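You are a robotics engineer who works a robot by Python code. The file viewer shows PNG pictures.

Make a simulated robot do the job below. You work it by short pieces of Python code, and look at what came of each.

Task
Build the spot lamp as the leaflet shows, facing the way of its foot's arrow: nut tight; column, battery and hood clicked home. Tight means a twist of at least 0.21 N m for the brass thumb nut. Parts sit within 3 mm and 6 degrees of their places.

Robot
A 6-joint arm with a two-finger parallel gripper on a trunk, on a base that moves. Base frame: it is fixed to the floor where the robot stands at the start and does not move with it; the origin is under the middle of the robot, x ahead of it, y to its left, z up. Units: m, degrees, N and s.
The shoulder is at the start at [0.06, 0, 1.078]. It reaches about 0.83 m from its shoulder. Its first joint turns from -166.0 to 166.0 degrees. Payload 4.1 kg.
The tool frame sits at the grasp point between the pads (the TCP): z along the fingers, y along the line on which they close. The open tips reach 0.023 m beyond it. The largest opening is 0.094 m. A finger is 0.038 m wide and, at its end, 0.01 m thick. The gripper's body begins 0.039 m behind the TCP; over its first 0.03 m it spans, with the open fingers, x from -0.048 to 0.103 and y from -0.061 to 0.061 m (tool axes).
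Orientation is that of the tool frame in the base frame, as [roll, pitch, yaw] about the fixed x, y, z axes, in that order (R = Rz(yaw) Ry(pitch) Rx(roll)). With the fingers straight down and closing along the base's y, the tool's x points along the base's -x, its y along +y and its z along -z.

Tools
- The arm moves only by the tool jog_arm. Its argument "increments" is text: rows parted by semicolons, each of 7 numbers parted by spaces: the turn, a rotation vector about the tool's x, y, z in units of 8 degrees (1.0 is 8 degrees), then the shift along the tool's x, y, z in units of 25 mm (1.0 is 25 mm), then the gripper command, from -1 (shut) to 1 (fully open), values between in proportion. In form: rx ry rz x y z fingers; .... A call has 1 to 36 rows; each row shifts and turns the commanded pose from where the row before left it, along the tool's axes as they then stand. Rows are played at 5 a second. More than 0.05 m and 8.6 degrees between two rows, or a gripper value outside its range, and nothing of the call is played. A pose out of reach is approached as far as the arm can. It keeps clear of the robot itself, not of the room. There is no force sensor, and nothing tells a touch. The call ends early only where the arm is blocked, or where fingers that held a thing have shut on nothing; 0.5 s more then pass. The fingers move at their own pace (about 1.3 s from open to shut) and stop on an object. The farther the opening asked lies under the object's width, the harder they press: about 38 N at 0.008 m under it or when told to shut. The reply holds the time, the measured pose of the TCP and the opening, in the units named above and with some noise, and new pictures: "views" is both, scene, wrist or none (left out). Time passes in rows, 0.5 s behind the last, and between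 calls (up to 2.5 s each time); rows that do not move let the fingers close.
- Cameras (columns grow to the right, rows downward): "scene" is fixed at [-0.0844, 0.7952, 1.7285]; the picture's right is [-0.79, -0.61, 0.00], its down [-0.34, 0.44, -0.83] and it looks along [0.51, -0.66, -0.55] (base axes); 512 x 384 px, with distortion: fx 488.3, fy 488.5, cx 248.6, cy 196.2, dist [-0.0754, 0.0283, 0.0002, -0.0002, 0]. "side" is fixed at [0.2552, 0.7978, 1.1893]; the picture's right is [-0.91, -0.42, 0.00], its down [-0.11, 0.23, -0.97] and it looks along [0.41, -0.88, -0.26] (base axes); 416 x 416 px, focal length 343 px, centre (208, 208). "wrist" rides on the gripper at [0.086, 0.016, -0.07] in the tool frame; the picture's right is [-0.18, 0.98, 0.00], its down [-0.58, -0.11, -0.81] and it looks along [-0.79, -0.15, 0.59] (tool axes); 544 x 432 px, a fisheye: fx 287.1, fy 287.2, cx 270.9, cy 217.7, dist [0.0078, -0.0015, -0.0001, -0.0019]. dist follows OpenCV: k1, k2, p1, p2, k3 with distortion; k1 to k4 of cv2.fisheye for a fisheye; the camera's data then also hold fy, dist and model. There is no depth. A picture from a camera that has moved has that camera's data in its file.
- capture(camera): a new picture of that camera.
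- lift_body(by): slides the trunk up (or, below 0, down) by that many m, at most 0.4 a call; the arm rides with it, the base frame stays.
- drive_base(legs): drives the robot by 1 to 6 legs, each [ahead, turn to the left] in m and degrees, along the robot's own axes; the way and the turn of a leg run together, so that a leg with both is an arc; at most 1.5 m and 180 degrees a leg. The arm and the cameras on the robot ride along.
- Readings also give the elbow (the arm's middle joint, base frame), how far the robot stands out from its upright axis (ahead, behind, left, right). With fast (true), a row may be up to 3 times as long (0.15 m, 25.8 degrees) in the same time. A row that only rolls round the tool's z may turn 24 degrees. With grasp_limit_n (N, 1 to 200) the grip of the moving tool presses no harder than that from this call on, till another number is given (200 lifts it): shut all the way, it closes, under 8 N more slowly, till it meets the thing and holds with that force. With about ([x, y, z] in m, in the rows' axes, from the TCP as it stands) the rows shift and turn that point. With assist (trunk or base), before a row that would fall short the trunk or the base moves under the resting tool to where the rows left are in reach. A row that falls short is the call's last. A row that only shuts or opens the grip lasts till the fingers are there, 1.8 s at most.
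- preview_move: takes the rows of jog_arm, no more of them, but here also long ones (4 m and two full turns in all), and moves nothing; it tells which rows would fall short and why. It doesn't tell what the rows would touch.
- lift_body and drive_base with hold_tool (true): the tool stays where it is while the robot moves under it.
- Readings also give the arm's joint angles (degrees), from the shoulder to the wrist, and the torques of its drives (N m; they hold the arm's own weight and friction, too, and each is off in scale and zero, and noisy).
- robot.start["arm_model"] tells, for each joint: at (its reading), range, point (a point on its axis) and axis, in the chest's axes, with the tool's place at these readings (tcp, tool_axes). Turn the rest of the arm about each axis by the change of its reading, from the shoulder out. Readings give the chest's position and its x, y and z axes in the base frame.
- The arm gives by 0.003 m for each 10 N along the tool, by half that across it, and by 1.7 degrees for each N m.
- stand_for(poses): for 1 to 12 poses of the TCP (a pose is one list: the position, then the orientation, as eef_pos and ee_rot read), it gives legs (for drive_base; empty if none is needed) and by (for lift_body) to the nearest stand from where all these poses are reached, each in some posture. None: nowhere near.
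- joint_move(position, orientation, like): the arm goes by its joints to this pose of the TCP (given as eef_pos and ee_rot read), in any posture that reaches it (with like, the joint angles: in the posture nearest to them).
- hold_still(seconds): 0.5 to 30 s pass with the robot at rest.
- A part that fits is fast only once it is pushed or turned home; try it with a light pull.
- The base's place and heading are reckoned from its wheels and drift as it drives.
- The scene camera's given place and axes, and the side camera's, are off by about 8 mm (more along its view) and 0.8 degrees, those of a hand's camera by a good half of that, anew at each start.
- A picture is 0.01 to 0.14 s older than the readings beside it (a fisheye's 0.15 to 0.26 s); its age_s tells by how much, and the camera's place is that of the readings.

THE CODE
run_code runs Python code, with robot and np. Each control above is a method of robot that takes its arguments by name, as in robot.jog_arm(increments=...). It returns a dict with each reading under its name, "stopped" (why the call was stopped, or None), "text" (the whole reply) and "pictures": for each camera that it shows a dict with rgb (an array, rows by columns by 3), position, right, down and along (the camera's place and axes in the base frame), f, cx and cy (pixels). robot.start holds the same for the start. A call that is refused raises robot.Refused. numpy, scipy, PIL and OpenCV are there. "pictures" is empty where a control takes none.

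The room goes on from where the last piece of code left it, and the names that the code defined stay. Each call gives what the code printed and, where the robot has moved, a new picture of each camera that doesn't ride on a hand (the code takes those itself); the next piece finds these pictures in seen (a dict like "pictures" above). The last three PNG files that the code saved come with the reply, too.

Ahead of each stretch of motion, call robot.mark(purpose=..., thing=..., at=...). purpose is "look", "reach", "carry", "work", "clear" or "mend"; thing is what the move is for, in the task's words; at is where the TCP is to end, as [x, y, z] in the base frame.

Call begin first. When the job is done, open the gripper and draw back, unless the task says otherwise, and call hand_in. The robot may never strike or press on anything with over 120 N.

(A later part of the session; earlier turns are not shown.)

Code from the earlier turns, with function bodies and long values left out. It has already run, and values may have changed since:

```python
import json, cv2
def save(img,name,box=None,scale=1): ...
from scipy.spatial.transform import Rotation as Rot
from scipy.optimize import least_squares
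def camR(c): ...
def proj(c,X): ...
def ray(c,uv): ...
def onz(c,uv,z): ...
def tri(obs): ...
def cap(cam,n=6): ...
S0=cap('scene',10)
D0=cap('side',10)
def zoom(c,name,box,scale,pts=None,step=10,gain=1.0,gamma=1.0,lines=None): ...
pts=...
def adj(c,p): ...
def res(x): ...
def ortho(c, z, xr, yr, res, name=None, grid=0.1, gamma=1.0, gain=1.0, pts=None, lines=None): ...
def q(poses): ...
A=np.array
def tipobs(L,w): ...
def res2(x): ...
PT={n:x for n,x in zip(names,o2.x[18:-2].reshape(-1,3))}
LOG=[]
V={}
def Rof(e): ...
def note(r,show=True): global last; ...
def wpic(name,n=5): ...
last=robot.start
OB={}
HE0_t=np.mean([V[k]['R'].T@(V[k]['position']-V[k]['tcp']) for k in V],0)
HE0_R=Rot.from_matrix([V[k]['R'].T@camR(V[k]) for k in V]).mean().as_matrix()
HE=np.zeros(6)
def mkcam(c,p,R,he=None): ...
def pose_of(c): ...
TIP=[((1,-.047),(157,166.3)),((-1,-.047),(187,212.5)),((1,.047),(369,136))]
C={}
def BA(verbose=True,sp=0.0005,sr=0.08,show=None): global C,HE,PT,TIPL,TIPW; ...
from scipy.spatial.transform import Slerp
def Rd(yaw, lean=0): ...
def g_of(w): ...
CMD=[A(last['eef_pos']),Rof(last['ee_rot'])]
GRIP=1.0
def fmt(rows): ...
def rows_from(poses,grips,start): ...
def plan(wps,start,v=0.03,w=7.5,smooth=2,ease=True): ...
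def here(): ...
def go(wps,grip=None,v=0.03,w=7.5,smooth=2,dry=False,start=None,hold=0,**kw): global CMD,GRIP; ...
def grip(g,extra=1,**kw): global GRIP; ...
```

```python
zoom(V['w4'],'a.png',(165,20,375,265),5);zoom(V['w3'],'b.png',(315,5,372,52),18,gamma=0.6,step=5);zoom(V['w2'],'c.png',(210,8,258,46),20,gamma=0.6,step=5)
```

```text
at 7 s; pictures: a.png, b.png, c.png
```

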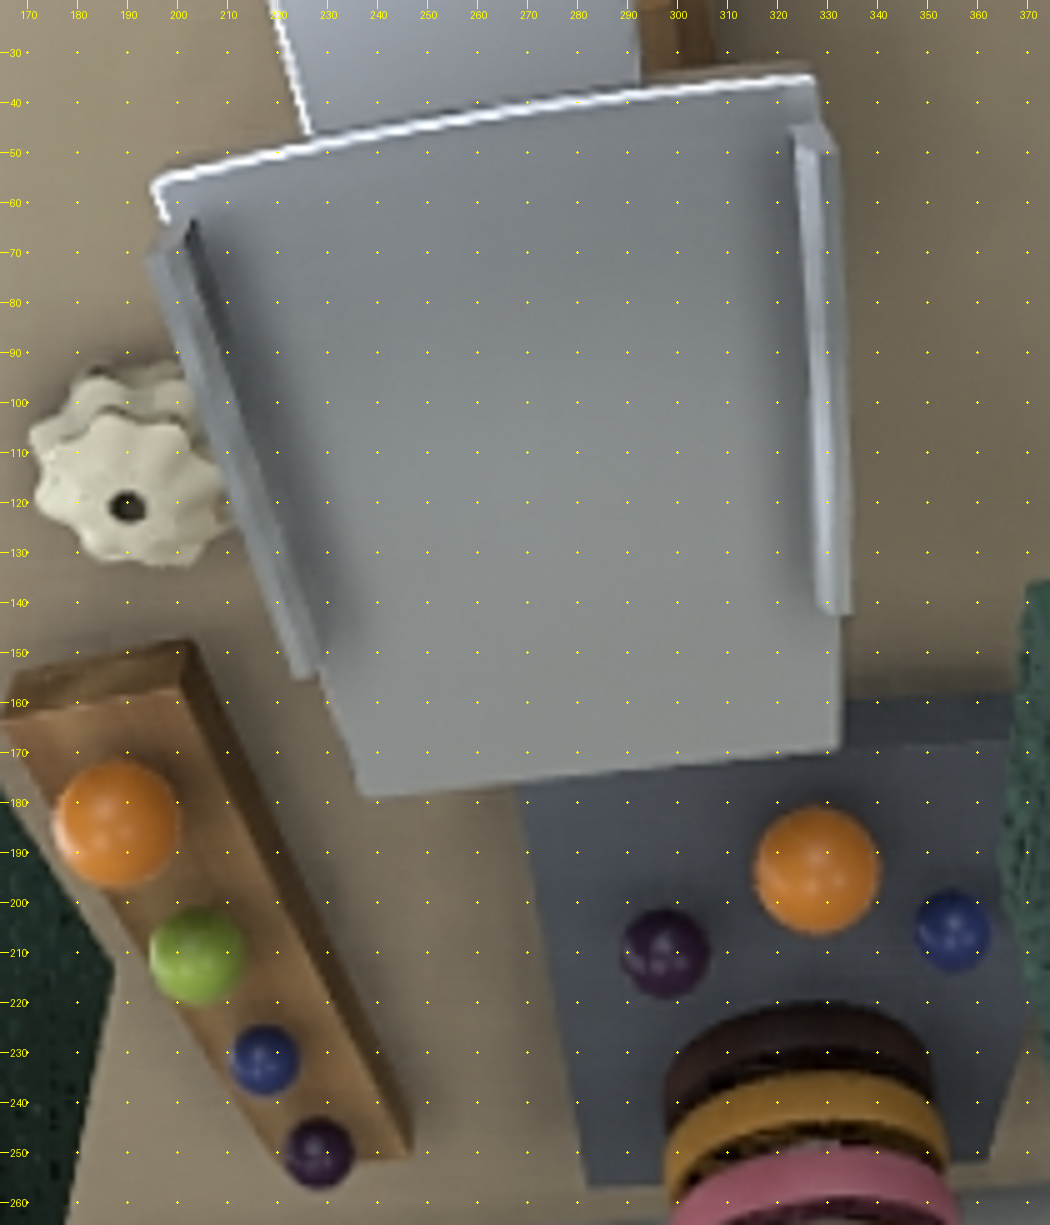

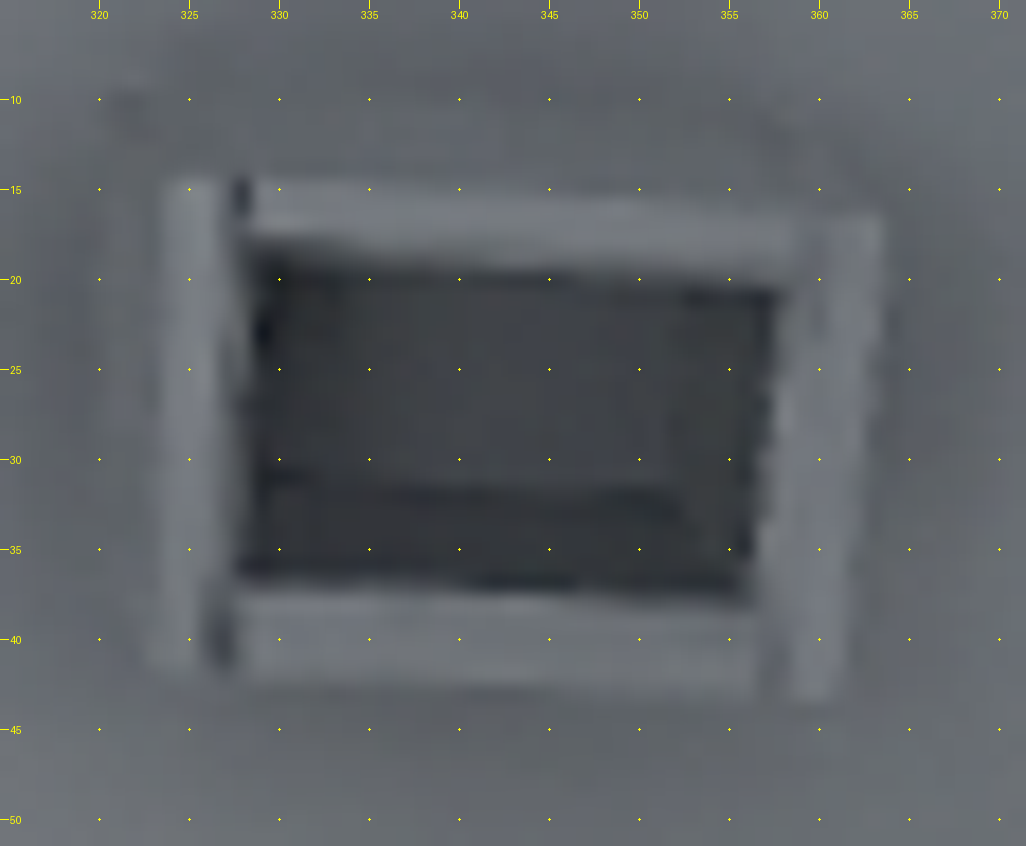

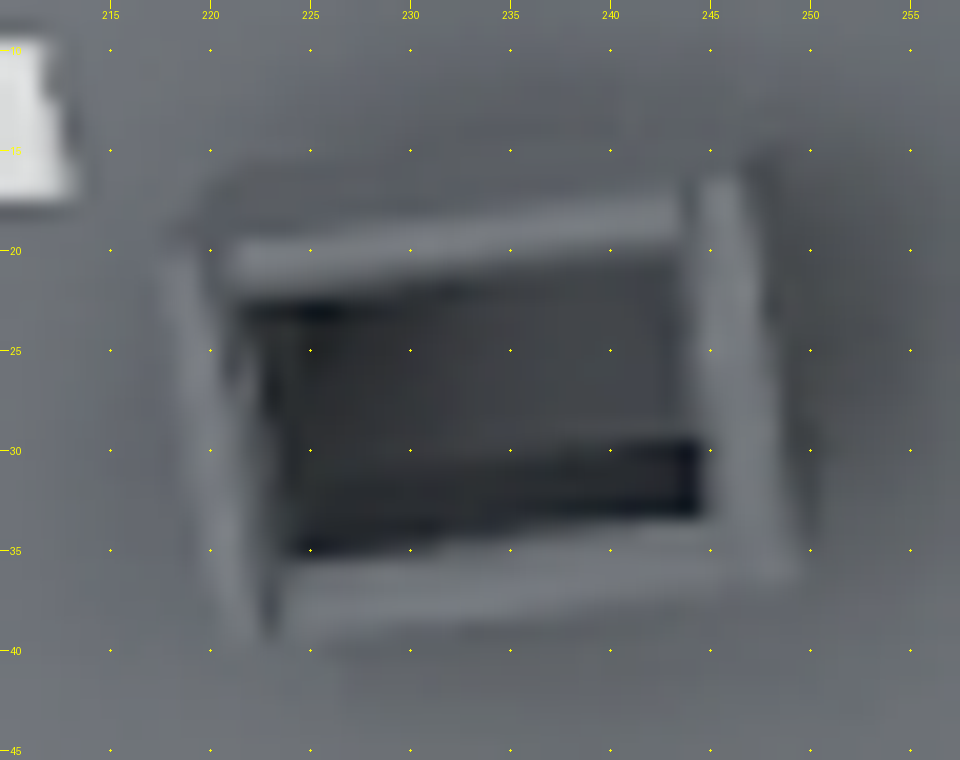

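```python
OB['w2'].update({'b_or':(160.2,131.5),'b_bl':(182,139.3),'b_pl':(150.7,145),'r_or':(92.2,133.4),'r_bl':(116.7,165.7),'r_pl':(127.7,180.7),
 'ar2':(199.6,27.8),'ar1':(194.6,4.2),'ar3':(211.6,9.4),'ar4':(213.3,17.3),'h1':(392.5,5.4),'h2':(373.8,26.5),'h3':(391.9,46.2),
 's_fl':(244.9,33.4),'s_fr':(223.3,35.7),'so_nr':(217.3,20),'so_nl':(246.5,16.3),'so_fl':(249.5,36.7),'so_fr':(220.6,39.7),'cb_r':(59.3,73.4),'lf_br':(219.7,101.3),'lf_bl':(446.8,80.5),
 'hb_nl':(114.3,29.4),'hb_nr':(87.2,41.8),'hb_fl':(136,77.5),'rl_f':(105,93.7),'rr_f':(75,106.2)})
OB['w3']={'b_or':(211.3,153.1),'b_bl':(239,163.6),'b_pl':(195.2,168.8),'r_or':(115.3,150.8),'green':(131,172),'arrow':(266.8,4.5),'ar2':(289.5,20),'ar4':(310.5,9.1),
 'h1':(508.6,32.3),'h2':(487.4,52.6),'h3':(498,76.5),'nut':(447.4,55.8),'foot_fl':(400.2,68.5),'foot_fr':(264.3,65.2),
 's_fl':(356.3,38.2),'s_fr':(327.8,37),'so_nr':(323.5,14.2),'so_nl':(363.6,16.3),'so_fl':(361.1,43.6),'so_fr':(323,42.2),
 'cb_r':(78,67.7),'cb_l':(130.3,45.2),'cf_l':(164.7,122.2),'cf_r':(115.8,134.6),'ct_r':(65.3,10),'studtip':(73.6,22),'lf_br':(293.5,119.3),
 'hb_nl':(158.8,10.4),'hb_nr':(116.3,26.3),'hb_fl':(183.8,80),'rl_f':(151.3,102.7),'rr_f':(101.3,118.8)}
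OB['w4']={'b_or':(328,193.6),'b_bl':(355,205.7),'b_pl':(297.6,210.1),'r_or':(187.8,184.4),'green':(204,210.7),'r_bl':(217.4,231.4),'r_pl':(228.3,250.2),
 'arrow':(454.9,18.8),'ar2':(471.2,45),'ar1':(481.7,4),'ar3':(497.8,24.7),'ar4':(494.3,37.5),'foot_fl':(541.3,114.3),'foot_fr':(427.7,93.3),
 's_fl':(533.2,84),'s_fr':(512.2,77.5),'so_nr':(519,52),'so_fr':(507.6,82),'so_fl':(535.7,90.3),
 'cb_r':(194.3,55.6),'cb_l':(327.5,34.5),'cf_l':(332.8,169),'cf_r':(236.5,179),'rl_f':(335,142.4),'rr_f':(223.2,155.6),'lf_br':(426,156.7)}
BA(show=['c','s','r','h','ar','foot','nut'])
```

```text
cost 69.77251776896912 HE [ 0.1951  0.0647 -0.1099] [0.0078 0.0063 0.0008] sd [0.1326 0.2033 0.1938] [0.0007 0.0005 0.0012] odo [-0.     -0.0004 -0.0046  0.0039  0.0019  0.0002  0.0228  0.0184]
w0 [ 0.03 -0.05 -0.01] [0.  0.  0.2]
w2 [-0.01  0.07  0.1 ] [-6.4  0.7  0. ]
w3 [ 0.   -0.01 -0.04] [ 0.7 -0.5  0.1]
w4 [-0.02  0.01 -0.03] [ 0.1 -0.1 -0.2]
foot_nl [ 0.4559 -0.3358  0.8153] {'w0': 0.1, 'S': 0.1, 'D': 0.0}
foot_nr [ 0.4041 -0.4934  0.8162] {'w0': 0.1, 'S': 0.2, 'D': 0.1}
foot_fl [ 0.5583 -0.3688  0.8144] {'w0': 0.3, 'w2': 0.1, 'S': 0.4, 'w3': 0.2, 'w4': 0.4}
foot_fr [ 0.5064 -0.528   0.8157] {'w0': 0.2, 'w2': 0.3, 'S': 0.4, 'w3': 0.7, 'w4': 0.2}
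arrow [ 0.4365 -0.4985  0.8181] {'w0': 0.1, 'w2': 0.1, 'S': 0.7, 'w3': 0.3, 'w4': 0.1}
nut [ 0.5434 -0.3087  0.8294] {'w0': 0.3, 'w2': 0.3, 'S': 0.3, 'D': 0.3, 'w3': 0.1}
studtip [ 0.3508 -0.6302  0.9229] {'w0': 0.9, 'w2': 0.7, 'S': 0.7, 'D': 0.4, 'w3': 0.3}
hole [ 0.5871 -0.0207  0.8031] {'w0': 0.0, 'w2': 0.1, 'S': 0.1}
ct_r [ 0.3336 -0.6441  0.9042] {'w0': 0.2, 'w2': 0.4, 'w3': 0.2}
ct_l [ 0.3397 -0.6144  0.9017] {'w0': 0.0, 'w2': 0.0}
cf_l [ 0.4878 -0.6294  0.903 ] {'w0': 0.6, 'w2': 0.1, 'w3': 0.2, 'w4': 0.3}
cb_l [ 0.4013 -0.6112  0.9021] {'w0': 0.1, 'w2': 0.2, 'w3': 0.4, 'w4': 0.1}
cf_r [ 0.4753 -0.6925  0.9019] {'w2': 0.3, 'w3': 0.4, 'w4': 0.2}
cherry [ 0.6881 -0.0124  0.8063] {'w2': 0.2, 'S': 0.2, 'D': 0.3}
r_or [ 0.5285 -0.7853  0.8283] {'w2': 0.3, 'w3': 0.1, 'w4': 0.1}
r_bl [ 0.6258 -0.8035  0.8244] {'w2': 0.1, 'w4': 0.0}
r_pl [ 0.6745 -0.8127  0.8254] {'w2': 0.1, 'w4': 0.1}
ar2 [ 0.4626 -0.4824  0.8173] {'w2': 0.4, 'w3': 0.4, 'w4': 0.1}
ar1 [ 0.4251 -0.4707  0.818 ] {'w2': 0.5, 'w4': 0.2}
ar3 [ 0.445  -0.453   0.8174] {'w2': 0.1, 'w4': 0.1}
ar4 [ 0.4573 -0.4567  0.8173] {'w2': 0.2, 'w3': 0.2, 'w4': 0.0}
h1 [ 0.5243 -0.202   0.8164] {'w2': 0.2, 'w3': 0.2}
h2 [ 0.5522 -0.2388  0.8172] {'w2': 0.1, 'w3': 0.1}
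h3 [ 0.5923 -0.2162  0.8168] {'w2': 0.1, 'w3': 0.1}
s_fl [ 0.4957 -0.421   0.8407] {'w2': 0.2, 'w3': 0.2, 'w4': 0.1}
s_fr [ 0.4863 -0.4501  0.8407] {'w2': 0.3, 'w3': 0.3, 'w4': 0.1}
so_nr [ 0.4601 -0.4469  0.8424] {'w2': 0.2, 'w3': 0.2, 'w4': 0.1}
so_nl [ 0.4723 -0.408   0.8429] {'w2': 0.1, 'w3': 0.0}
so_fl [ 0.5025 -0.4171  0.842 ] {'w2': 0.2, 'w3': 0.1, 'w4': 0.2}
so_fr [ 0.4898 -0.4563  0.842 ] {'w2': 0.1, 'w3': 0.4, 'w4': 0.3}
cb_r [ 0.388  -0.6732  0.9029] {'w2': 0.4, 'w3': 0.2, 'w4': 0.0}
hb_nl [ 0.3909 -0.613   0.8024] {'w2': 0.0, 'w3': 0.0}
hb_nr [ 0.3779 -0.67    0.8044] {'w2': 0.3, 'w3': 0.2}
hb_fl [ 0.4866 -0.6318  0.807 ] {'w2': 0.1, 'w3': 0.1}
rl_f [ 0.4594 -0.6231  0.911 ] {'w2': 0.3, 'w3': 0.4, 'w4': 0.2}
rr_f [ 0.4472 -0.6865  0.91  ] {'w2': 0.3, 'w3': 0.2, 'w4': 0.1}
sock [ 0.4809 -0.432   0.8417] {'S': 0.0, 'D': 0.0}
hood1 [0.929  0.326  0.8198] {'S': 0.1, 'D': 0.0}
hood2 [0.9224 0.2717 0.82  ] {'S': 0.3, 'D': 0.2}
hood3 [0.8663 0.2781 0.8192] {'S': 0.2, 'D': 0.2}
hood4 [0.8735 0.3332 0.8183] {'S': 0.1, 'D': 0.1}
hood4b [0.8742 0.3318 0.7956] {'S': 0.0, 'D': 0.0}
rack [0.7978 0.1775 0.7967] {'S': 0.1, 'D': 0.1}
at 7 s; pictures: none, as the robot has not moved
```

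```python
c=wpic('w4b')
def shift(a,b,box):
    f=lambda c:cv2.cvtColor(c['rgb'],cv2.COLOR_RGB2GRAY)[box[1]:box[3],box[0]:box[2]].astype(np.float32)
    W=np.eye(2,3,dtype=np.float32)
    cc,W=cv2.findTransformECC(f(a),f(b),W,cv2.MOTION_TRANSLATION,(3,100,1e-6),None,1)
    return W[:,2].round(2),round(cc,3)
print(shift(V['w4'],c,(190,20,340,185)),c['position'],V['w4']['position'],c['age_s'],V['w4']['age_s'])
AM=robot.start['arm_model']
def FK(q):
    p=A(AM['tcp']);R=A(AM['tool_axes']).T
    for i in range(6,-1,-1):
        ax=A(AM['axis'][i]);
        if np.linalg.norm(ax)<.5: continue
        Q=Rot.from_rotvec(ax/np.linalg.norm(ax)*np.radians(q[i]-AM['at'][i])).as_matrix();o_=A(AM['point'][i]);p=Q@(p-o_)+o_;R=Q@R
    return p,R
for r in [robot.start]+LOG:
    p,R=FK(r['joint angles']);pw=A(r['chest position'])+A(r['chest axes']).T@p
    print(r['t'],r['eef_pos'],pw,r['chest position'],r['robot x, y, heading'],r['chest axes'])
for k in V: print(k,V[k]['tcp'],V[k]['position']-V[k]['R']@HE0_t)
```

```text
(array([-0.,  0.], dtype=float32), 1.0) [ 0.3603 -0.6272  1.0375] [ 0.3603 -0.6272  1.0375] 0.203 0.203
0.0 [0.2768, -0.3026, 1.1453] [ 0.2773 -0.3022  1.1451] [0.0001, -0.0001, 1.0776] [0.0001, 0.0011, -0.0] [[1.0, 0.0, 0.0], [0.0, 1.0, 0.0], [0.0, 0.0, 1.0]]
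1.1 [0.276, -0.3016, 1.1845] [ 0.2764 -0.3018  1.1837] [-0.0002, 0.0006, 1.1168] [0.0001, 0.0011, -0.0] [[1.0, 0.0, 0.0], [0.0, 1.0, -0.0001], [0.0, 0.0001, 1.0]]
2.9 [0.4882, -0.3784, 1.1837] [ 0.4883 -0.3793  1.1837] [0.2785, -0.027, 1.1166] [0.2724, -0.0259, -11.8] [[0.9793, -0.2024, -0.0014], [0.2024, 0.9793, -0.0001], [0.0014, -0.0002, 1.0]]
5.0 [0.4659, -0.5069, 1.0718] [ 0.4655 -0.5081  1.072 ] [0.276, -0.0278, 1.1171] [0.2722, -0.0259, -11.8] [[0.9793, -0.2023, 0.0001], [0.2023, 0.9793, -0.0001], [-0.0001, 0.0001, 1.0]]
7.4 [0.4427, -0.6583, 0.9664] [ 0.4418 -0.6591  0.9665] [0.276, -0.0279, 1.1171] [0.2722, -0.0259, -11.8] [[0.9793, -0.2023, 0.0001], [0.2023, 0.9793, 0.0], [-0.0001, 0.0, 1.0]]
w0 [ 0.2768 -0.3026  1.1453] [ 0.2773 -0.3026  1.1451]
w1 [ 0.276  -0.3016  1.1845] [ 0.2755 -0.3011  1.1844]
w2 [ 0.4882 -0.3784  1.1837] [ 0.4881 -0.3788  1.184 ]
w3 [ 0.4659 -0.5069  1.0718] [ 0.4656 -0.5055  1.0711]
w4 [ 0.4427 -0.6583  0.9664] [ 0.4415 -0.6567  0.9672]
w4b [ 0.4427 -0.6583  0.9664] [ 0.4415 -0.6567  0.9672]
at 7 s; pictures: none, as the robot has not moved
```

```python
note(robot.hold_still(seconds=0.5));c=wpic('w4b')
print(shift(V['w4'],c,(190,20,340,185)),shift(V['w4'],c,(440,0,544,120)),c['position'],V['w4']['position'],c['age_s'],V['w4']['age_s'])
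```

```text
t 7.9 pos [0.4429, -0.6584, 0.9666] rot [-180.0, -0.1, 169.5] gap 0.0941 stop None 
  q [68.5, 64.5, 0.0, 44.4, -0.1, 71.0, -69.5] tau [0.22, -33.38, -0.61, -6.81, -0.05, -0.12, 0.02] chest [0.2761, -0.028, 1.1171]
(array([ 0.  , -0.69], dtype=float32), 0.988) (array([ 0.06, -0.19], dtype=float32), 0.998) [ 0.3606 -0.6272  1.0376] [ 0.3603 -0.6272  1.0375] 0.214 0.203
at 8 s; pictures: scene, side
```

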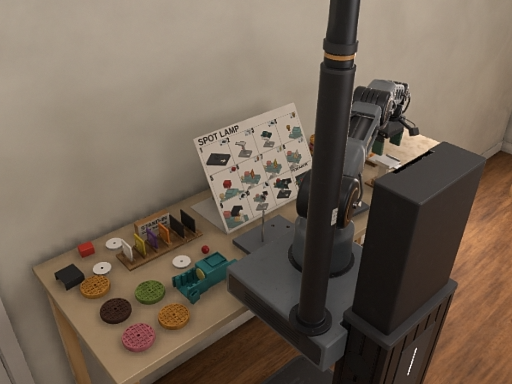

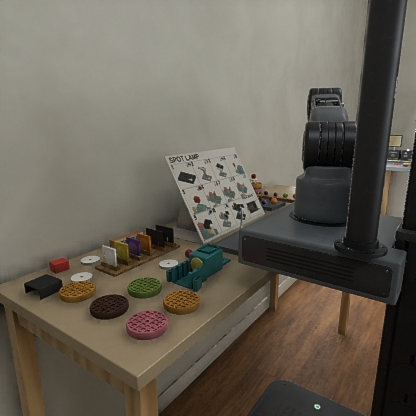

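```python
CHEST_R=A([[0.9793,-0.2023,0.0001],[0.2023,0.9793,0],[-0.0001,0,1]]).T
CHEST_XY=A([0.276,-0.0279])
def fkw(q,chest):
    p,R=FK(q);return A(chest)+CHEST_R@p,CHEST_R@R
def pose_of(c):
    Rc=camR(c)@HE0_R.T;R=Rot.from_matrix([Rc,c['R']]).mean().as_matrix()
    ps=[c['tcp'],c['position']-R@HE0_t]
    if c['chest'][0]>.2: ps.append(fkw(c['q'],c['chest'])[0])
    return np.mean(ps,0)+c.get('shift',0),R
V['w2']['shift']=A([-0.007,0.001,0])
BA(show=['c','s','r','h','ar','foot','nut'])
def boxl(x0,x1,y0,y1,z0,z1):
    c=lambda i,j,k:A([(x0,x1)[i],(y0,y1)[j],(z0,z1)[k]])
    L=[]
    for a in(0,1):
        for b in(0,1): L+=[(c(0,a,b),c(1,a,b)),(c(a,0,b),c(a,1,b)),(c(a,b,0),c(a,b,1))]
    return L
def Rz(a): return Rot.from_euler('z',a,degrees=True).as_matrix()
def pl(c,L,o,R):
    return [proj(c,o+(np.linspace(a,b,8))@R.T) for a,b in L]
pc=np.mean([PT[n] for n in('cf_l','cf_r','cb_l','cb_r')],0)
d=PT['cf_l']+PT['cf_r']-PT['cb_l']-PT['cb_r'];e=PT['cf_l']-PT['cf_r']+PT['cb_l']-PT['cb_r']
print(pc,np.degrees(np.arctan2(d[1],d[0])),np.degrees(np.arctan2(e[1],e[0]))-90,np.linalg.norm(d)/2,np.linalg.norm(e)/2)
cyaw=np.degrees(np.arctan2(d[1],d[0]))
for n in PT:
    if n[:2] in('cf','cb','ct','st','hb','rl','rr'): print(n,(Rz(cyaw).T@(PT[n]-pc)*1e3).round(1))
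M=boxl(-.020,.010,-.01,.01,-.095,-.004)+boxl(-.044,.044,-.032,.032,-.004,0)
zoom(C['w3'],'a.png',(110,15,190,100),11,gamma=.7,lines=pl(C['w3'],M,pc,Rz(cyaw)))
zoom(C['w0'],'b.png',(65,120,135,200),11,gamma=.7,lines=pl(C['w0'],M,pc,Rz(cyaw)))
zoom(C['D'],'c.png',(295,178,345,218),20,gamma=.7,lines=pl(C['D'],M,pc,Rz(cyaw)))
```

```text
cost 48.378259618433674 HE [ 0.2175 -0.0394 -0.2209] [0.0081 0.0062 0.0009] sd [0.1279 0.1861 0.1724] [0.0007 0.0005 0.0012] odo [-0.     -0.0003 -0.0047  0.0024  0.0018  0.0001  0.0228  0.0185]
w0 [ 0.02 -0.04 -0.01] [0.  0.  0.1]
w2 [-0.03  0.03  0.11] [-0.6  0.3  0.1]
w3 [ 0.02  0.   -0.04] [ 0.3 -0.1 -0. ]
w4 [-0.02  0.01 -0.04] [ 0.1 -0.1 -0.2]
foot_nl [ 0.4555 -0.3358  0.8148] {'w0': 0.1, 'S': 0.1, 'D': 0.0}
foot_nr [ 0.4039 -0.4938  0.8157] {'w0': 0.1, 'S': 0.2, 'D': 0.1}
foot_fl [ 0.5582 -0.3687  0.8139] {'w0': 0.2, 'w2': 0.1, 'S': 0.4, 'w3': 0.2, 'w4': 0.4}
foot_fr [ 0.5066 -0.5283  0.8153] {'w0': 0.2, 'w2': 0.3, 'S': 0.4, 'w3': 0.7, 'w4': 0.2}
arrow [ 0.4365 -0.4989  0.8175] {'w0': 0.1, 'w2': 0.1, 'S': 0.7, 'w3': 0.3, 'w4': 0.1}
nut [ 0.5431 -0.3085  0.829 ] {'w0': 0.3, 'w2': 0.3, 'S': 0.3, 'D': 0.3, 'w3': 0.1}
studtip [ 0.3506 -0.631   0.9224] {'w0': 0.9, 'w2': 0.7, 'S': 0.6, 'D': 0.4, 'w3': 0.3}
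hole [ 0.5863 -0.0199  0.8027] {'w0': 0.0, 'w2': 0.1, 'S': 0.1}
ct_r [ 0.3334 -0.645   0.9037] {'w0': 0.2, 'w2': 0.3, 'w3': 0.2}
ct_l [ 0.3395 -0.6151  0.9012] {'w0': 0.1, 'w2': 0.0}
cf_l [ 0.488  -0.6299  0.9028] {'w0': 0.6, 'w2': 0.0, 'w3': 0.2, 'w4': 0.3}
cb_l [ 0.4012 -0.6118  0.9017] {'w0': 0.1, 'w2': 0.2, 'w3': 0.4, 'w4': 0.1}
cf_r [ 0.4756 -0.6932  0.9017] {'w2': 0.3, 'w3': 0.4, 'w4': 0.2}
cherry [ 0.6873 -0.0115  0.8061] {'w2': 0.2, 'S': 0.2, 'D': 0.3}
r_or [ 0.5292 -0.7861  0.828 ] {'w2': 0.3, 'w3': 0.1, 'w4': 0.1}
r_bl [ 0.6268 -0.8043  0.8243] {'w2': 0.0, 'w4': 0.0}
r_pl [ 0.6757 -0.8134  0.8253] {'w2': 0.1, 'w4': 0.1}
ar2 [ 0.4626 -0.4828  0.8167] {'w2': 0.4, 'w3': 0.4, 'w4': 0.1}
ar1 [ 0.425  -0.4711  0.8173] {'w2': 0.5, 'w4': 0.2}
ar3 [ 0.4448 -0.4532  0.8168] {'w2': 0.1, 'w4': 0.1}
ar4 [ 0.4572 -0.457   0.8166] {'w2': 0.2, 'w3': 0.2, 'w4': 0.0}
h1 [ 0.5238 -0.2016  0.8159] {'w2': 0.2, 'w3': 0.2}
h2 [ 0.5518 -0.2384  0.8167] {'w2': 0.1, 'w3': 0.1}
h3 [ 0.5919 -0.2157  0.8164] {'w2': 0.0, 'w3': 0.0}
s_fl [ 0.4956 -0.421   0.8402] {'w2': 0.2, 'w3': 0.2, 'w4': 0.1}
s_fr [ 0.4862 -0.4503  0.8401] {'w2': 0.3, 'w3': 0.3, 'w4': 0.1}
so_nr [ 0.46   -0.4472  0.8418] {'w2': 0.2, 'w3': 0.2, 'w4': 0.1}
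so_nl [ 0.4721 -0.4081  0.8422] {'w2': 0.0, 'w3': 0.0}
so_fl [ 0.5024 -0.4172  0.8414] {'w2': 0.2, 'w3': 0.1, 'w4': 0.2}
so_fr [ 0.4897 -0.4565  0.8415] {'w2': 0.1, 'w3': 0.4, 'w4': 0.3}
cb_r [ 0.3881 -0.674   0.9025] {'w2': 0.4, 'w3': 0.2, 'w4': 0.0}
hb_nl [ 0.391  -0.6138  0.8016] {'w2': 0.0, 'w3': 0.0}
hb_nr [ 0.3781 -0.671   0.8036] {'w2': 0.3, 'w3': 0.2}
hb_fl [ 0.487  -0.6324  0.8065] {'w2': 0.1, 'w3': 0.1}
rl_f [ 0.4595 -0.6237  0.9107] {'w2': 0.3, 'w3': 0.4, 'w4': 0.2}
rr_f [ 0.4473 -0.6872  0.9097] {'w2': 0.3, 'w3': 0.2, 'w4': 0.1}
sock [ 0.4807 -0.4321  0.8413] {'S': 0.0, 'D': 0.0}
hood1 [0.9275 0.3279 0.82  ] {'S': 0.1, 'D': 0.0}
hood2 [0.9211 0.2735 0.8201] {'S': 0.3, 'D': 0.2}
hood3 [0.865  0.2798 0.8194] {'S': 0.2, 'D': 0.2}
hood4 [0.872  0.3349 0.8185] {'S': 0.1, 'D': 0.1}
hood4b [0.8728 0.3336 0.7958] {'S': 0.0, 'D': 0.0}
rack [0.7967 0.179  0.7967] {'S': 0.1, 'D': 0.1}
[ 0.4382 -0.6522  0.9022] -12.076627484559216 -11.50682306495527 0.08911834118788704 0.06400534862841609
studtip [-90.1   2.4  20.3]
ct_r [-104.   -14.8    1.5]
ct_l [-104.3   15.7   -0.9]
cf_l [44.  32.2  0.6]
cb_l [-44.7  31.8  -0.4]
cf_r [ 45.1 -32.2  -0.5]
cb_r [-44.5 -31.8   0.3]
hb_nl [ -54.2   27.7 -100.6]
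hb_nr [-54.8 -30.9 -98.6]
hb_fl [ 43.5  29.6 -95.7]
rl_f [14.8 32.4  8.6]
rr_f [ 16.2 -32.3   7.5]
at 8 s; pictures: a.png, b.png, c.png
```

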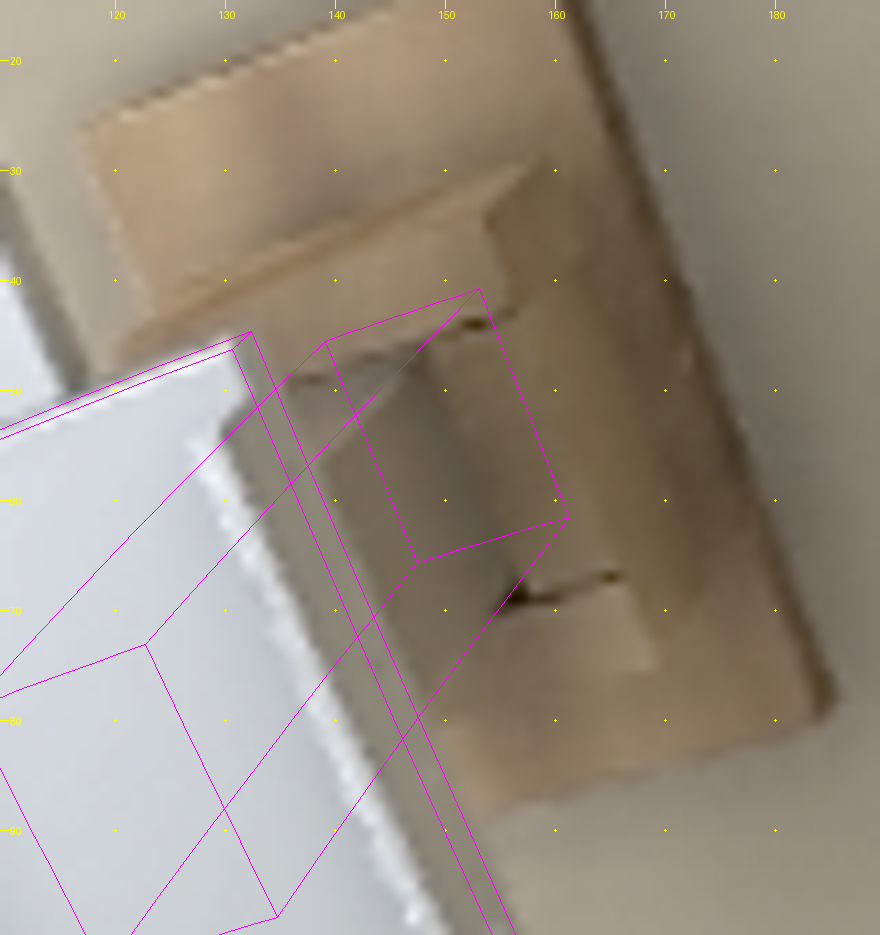

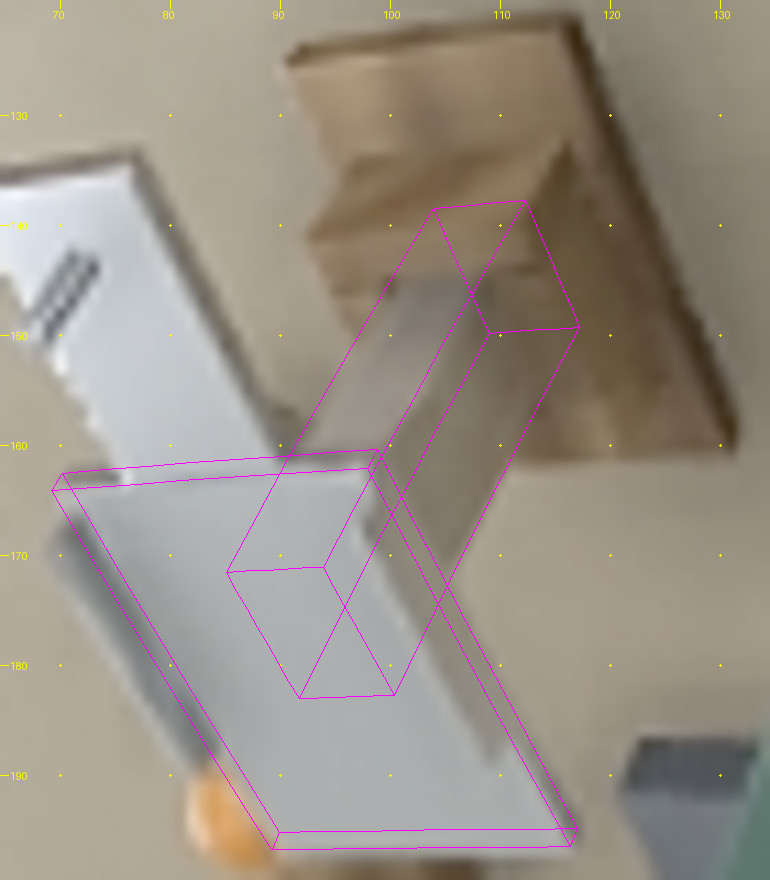

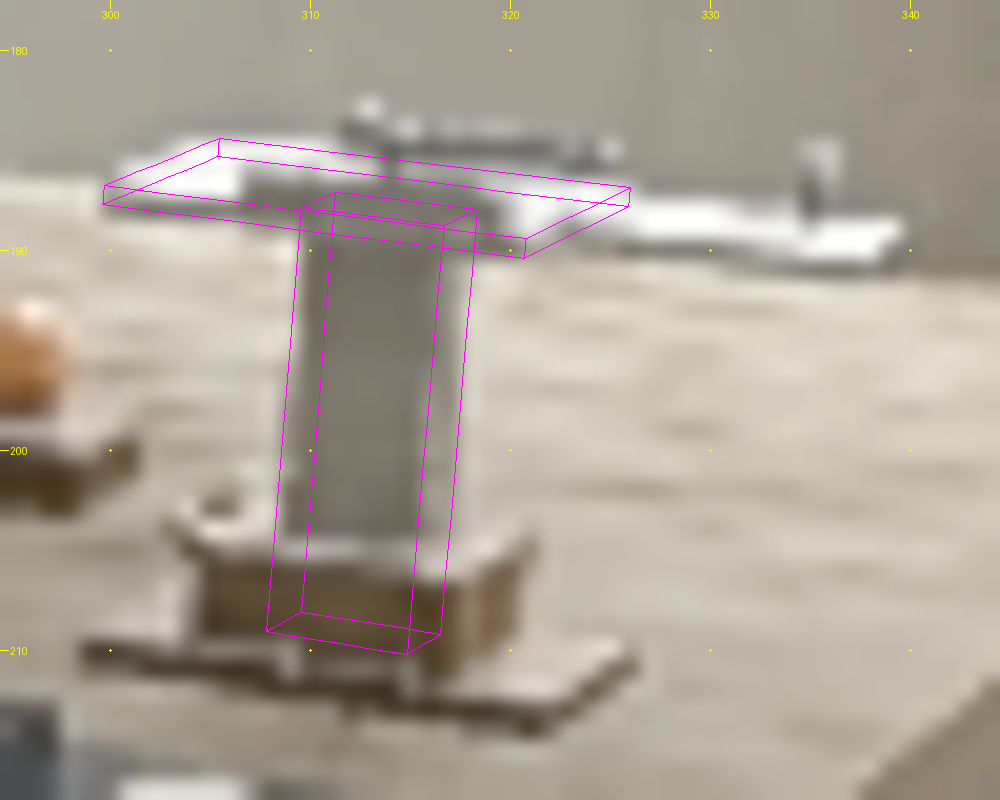

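```python
p,R=pose_of(V['w4b']);print(p,CMD[0]);CMD=[p.copy(),CMD[1]]
go([((0.4333,-0.6512,0.945),Rd(168.2)),((0.4333,-0.6512,0.908),None)],v=0.015,hold=1)
wpic('w5')
grip(-1);wpic('w6')
zoom(V['w5'],'a.png',(0,0,544,290),2.9,step=20);zoom(V['w6'],'b.png',(0,0,544,290),2.9,step=20)
```

```text
[ 0.4422 -0.6581  0.967 ] [ 0.444 -0.657  0.965]
t 9.7 pos [0.4349, -0.6527, 0.9085] rot [-179.9, -0.1, 168.2] gap 0.0941 stop None 
  q [69.1, 67.7, 0.0, 48.8, -0.1, 63.5, -68.9] tau [0.51, -32.95, -0.58, -6.37, -0.05, -0.19, -0.01] chest [0.276, -0.0279, 1.1171]
  err mm [ 1.6 -1.5  0.5] deg [-0.08  0.12  0.  ]
t 11.5 pos [0.4353, -0.6526, 0.9084] rot [180.0, 0.0, 168.2] gap 0.0637 stop None 
  q [69.1, 67.6, 0.0, 48.9, -0.1, 63.5, -68.9] tau [0.26, -34.75, -0.67, -7.16, -0.07, -0.11, 0.02] chest [0.2761, -0.0281, 1.1171]
at 12 s; pictures: scene, side, a.png, b.png
```

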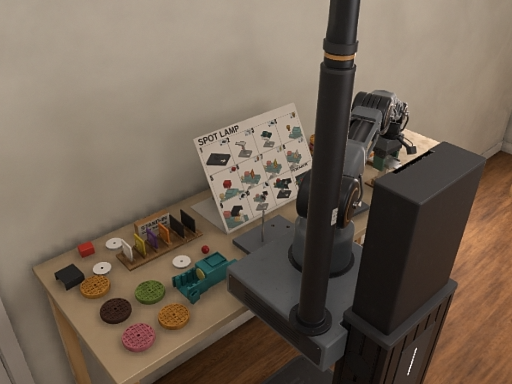

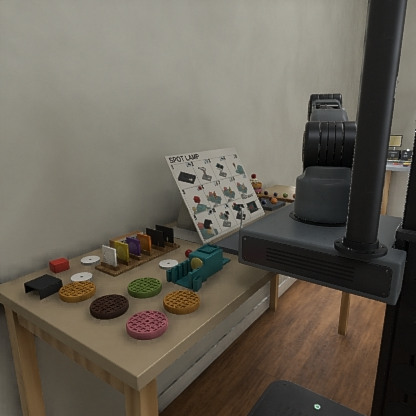

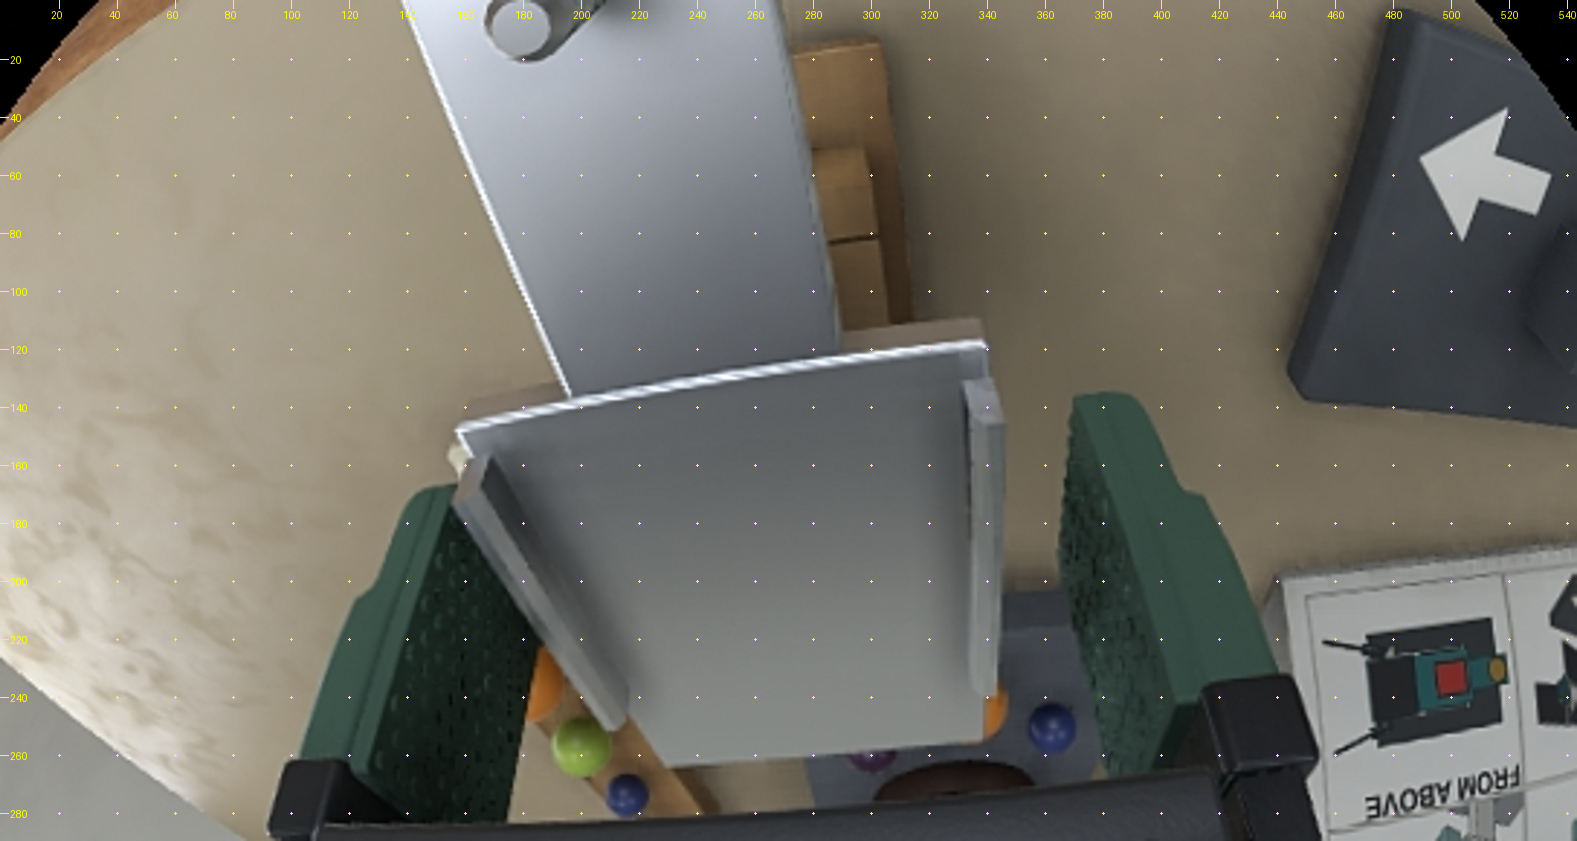

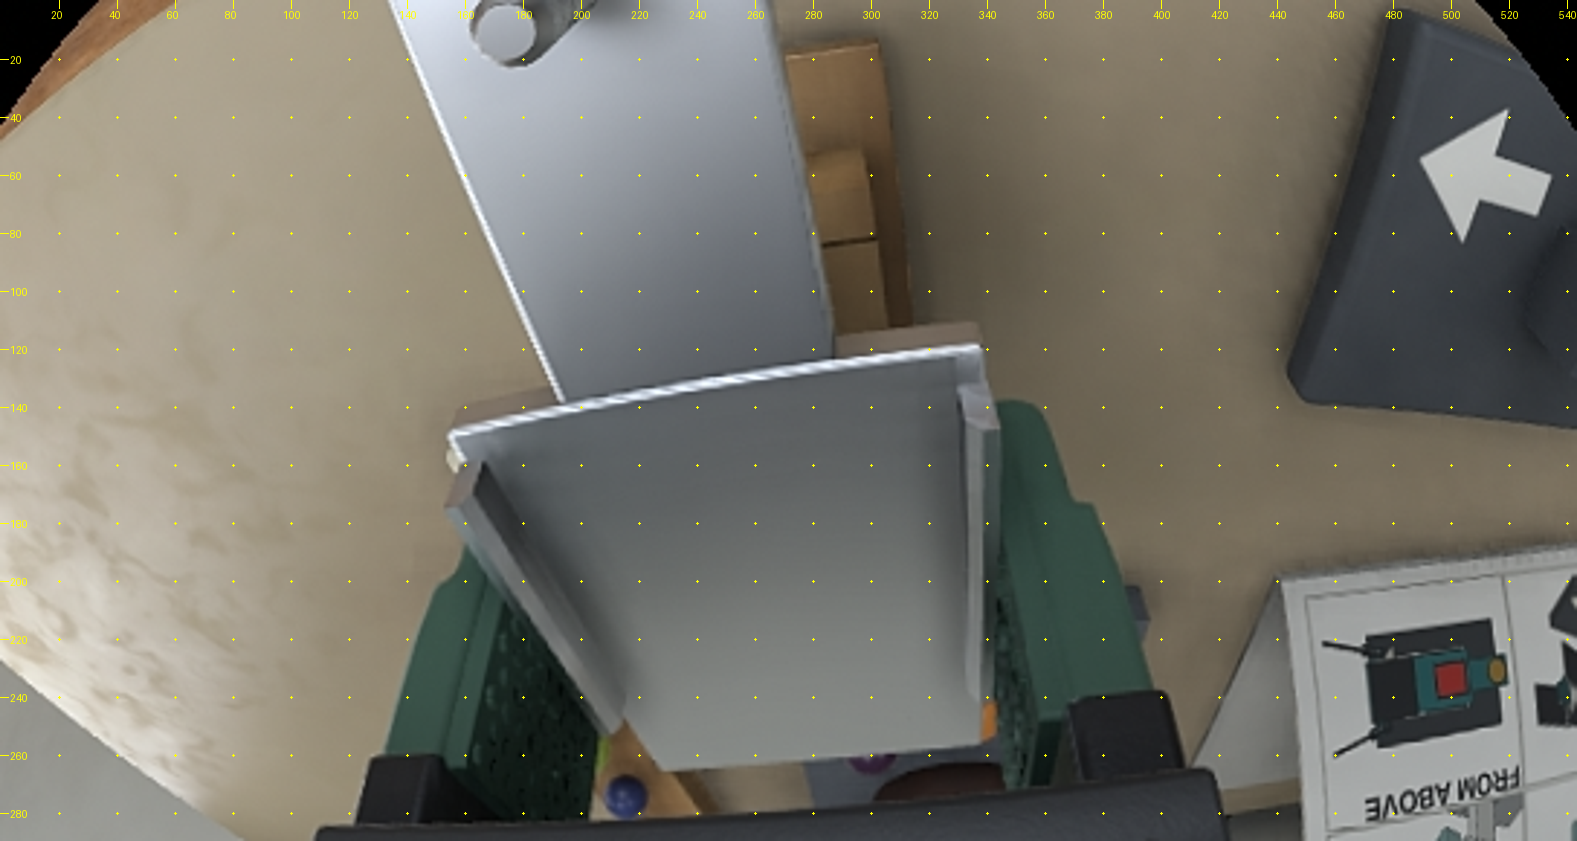

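```python
robot.mark(purpose='carry',thing='column',at=[0.481,-0.4323,0.919])
go([((0.4333,-0.6512,0.97),None,0.018),((0.452,-0.44,0.975),Rd(72.1))],hold=2)
wpic('w7')
zoom(V['w7'],'a.png',(0,0,544,290),2.9,step=20,gamma=.8)
zoom(V['w5'],'b.png',(130,0,390,290),4.2);zoom(V['w5'],'c.png',(420,0,544,270),4.5)
```

```text
t 13.1 pos [0.4364, -0.6384, 0.9692] rot [-179.7, 0.0, 163.0] gap 0.0324 stop stopped in row 6: the held thing left the tool; the commanded pose is now the measured one 
  q [68.8, 58.2, 0.0, 56.0, -0.1, 65.5, -63.6] tau [1.06, -32.78, -0.68, -6.57, -0.08, -0.19, -0.01] chest [0.2761, -0.0281, 1.1171]
t: 13.1
eef_pos: [0.4364, -0.6384, 0.9692]
ee_rot: [-179.7, 0.0, 163.0]
finger_gap: 0.0324
joint angles: [68.8, 58.2, 0.0, 56.0, -0.1, 65.5, -63.6]
joint torques: [1.06, -32.78, -0.68, -6.57, -0.08, -0.19, -0.01]
elbow: [0.3817, -0.3183, 1.2503]
joints allow a turn about the tool's z of: [230.0, -100.0]
trunk travel left (down, up): [-0.548, 0.042]
robot x, y, heading: [0.2722, -0.0259, -11.8]
stands out: [0.329, 0.255, 0.268, 0.617]
chest position: [0.2761, -0.0281, 1.1171]
chest axes: [[0.9793, -0.2023, -0.0001], [0.2023, 0.9793, 0.0002], [0.0, -0.0002, 1.0]]
stopped in row 6: the held thing left the tool; the commanded pose is now the measured one
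Traceback (most recent call last):
  File "code22", line 3, in <module>
    go([((0.4333,-0.6512,0.97),None,0.018),((0.452,-0.44,0.975),Rd(72.1))],hold=2)
    ~~^^^^^^^^^^^^^^^^^^^^^^^^^^^^^^^^^^^^^^^^^^^^^^^^^^^^^^^^^^^^^^^^^^^^^^^^^^^^
  File "code14", line 37, in go
    if r['stopped']: print(r['text']);CMD=here();GRIP=g;raise RuntimeError('stopped')
                                                        ^^^^^^^^^^^^^^^^^^^^^^^^^^^^^
RuntimeError: stopped
at 13 s; pictures: scene, side
```

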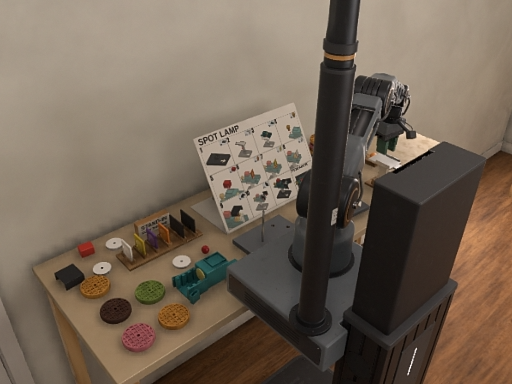

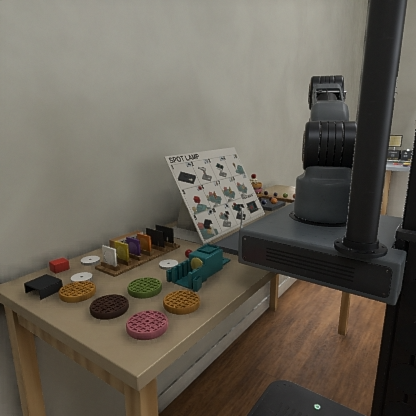

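```python
wpic('w7')
zoom(V['w7'],'a.png',(0,0,544,290),2.9,step=20,gamma=.8)
zoom(cap('scene'),'b.png',(360,100,440,200),9)
zoom(V['w6'],'c.png',(130,90,410,290),5.5,gamma=.7)
```

```text
at 13 s; pictures: a.png, b.png, c.png
```

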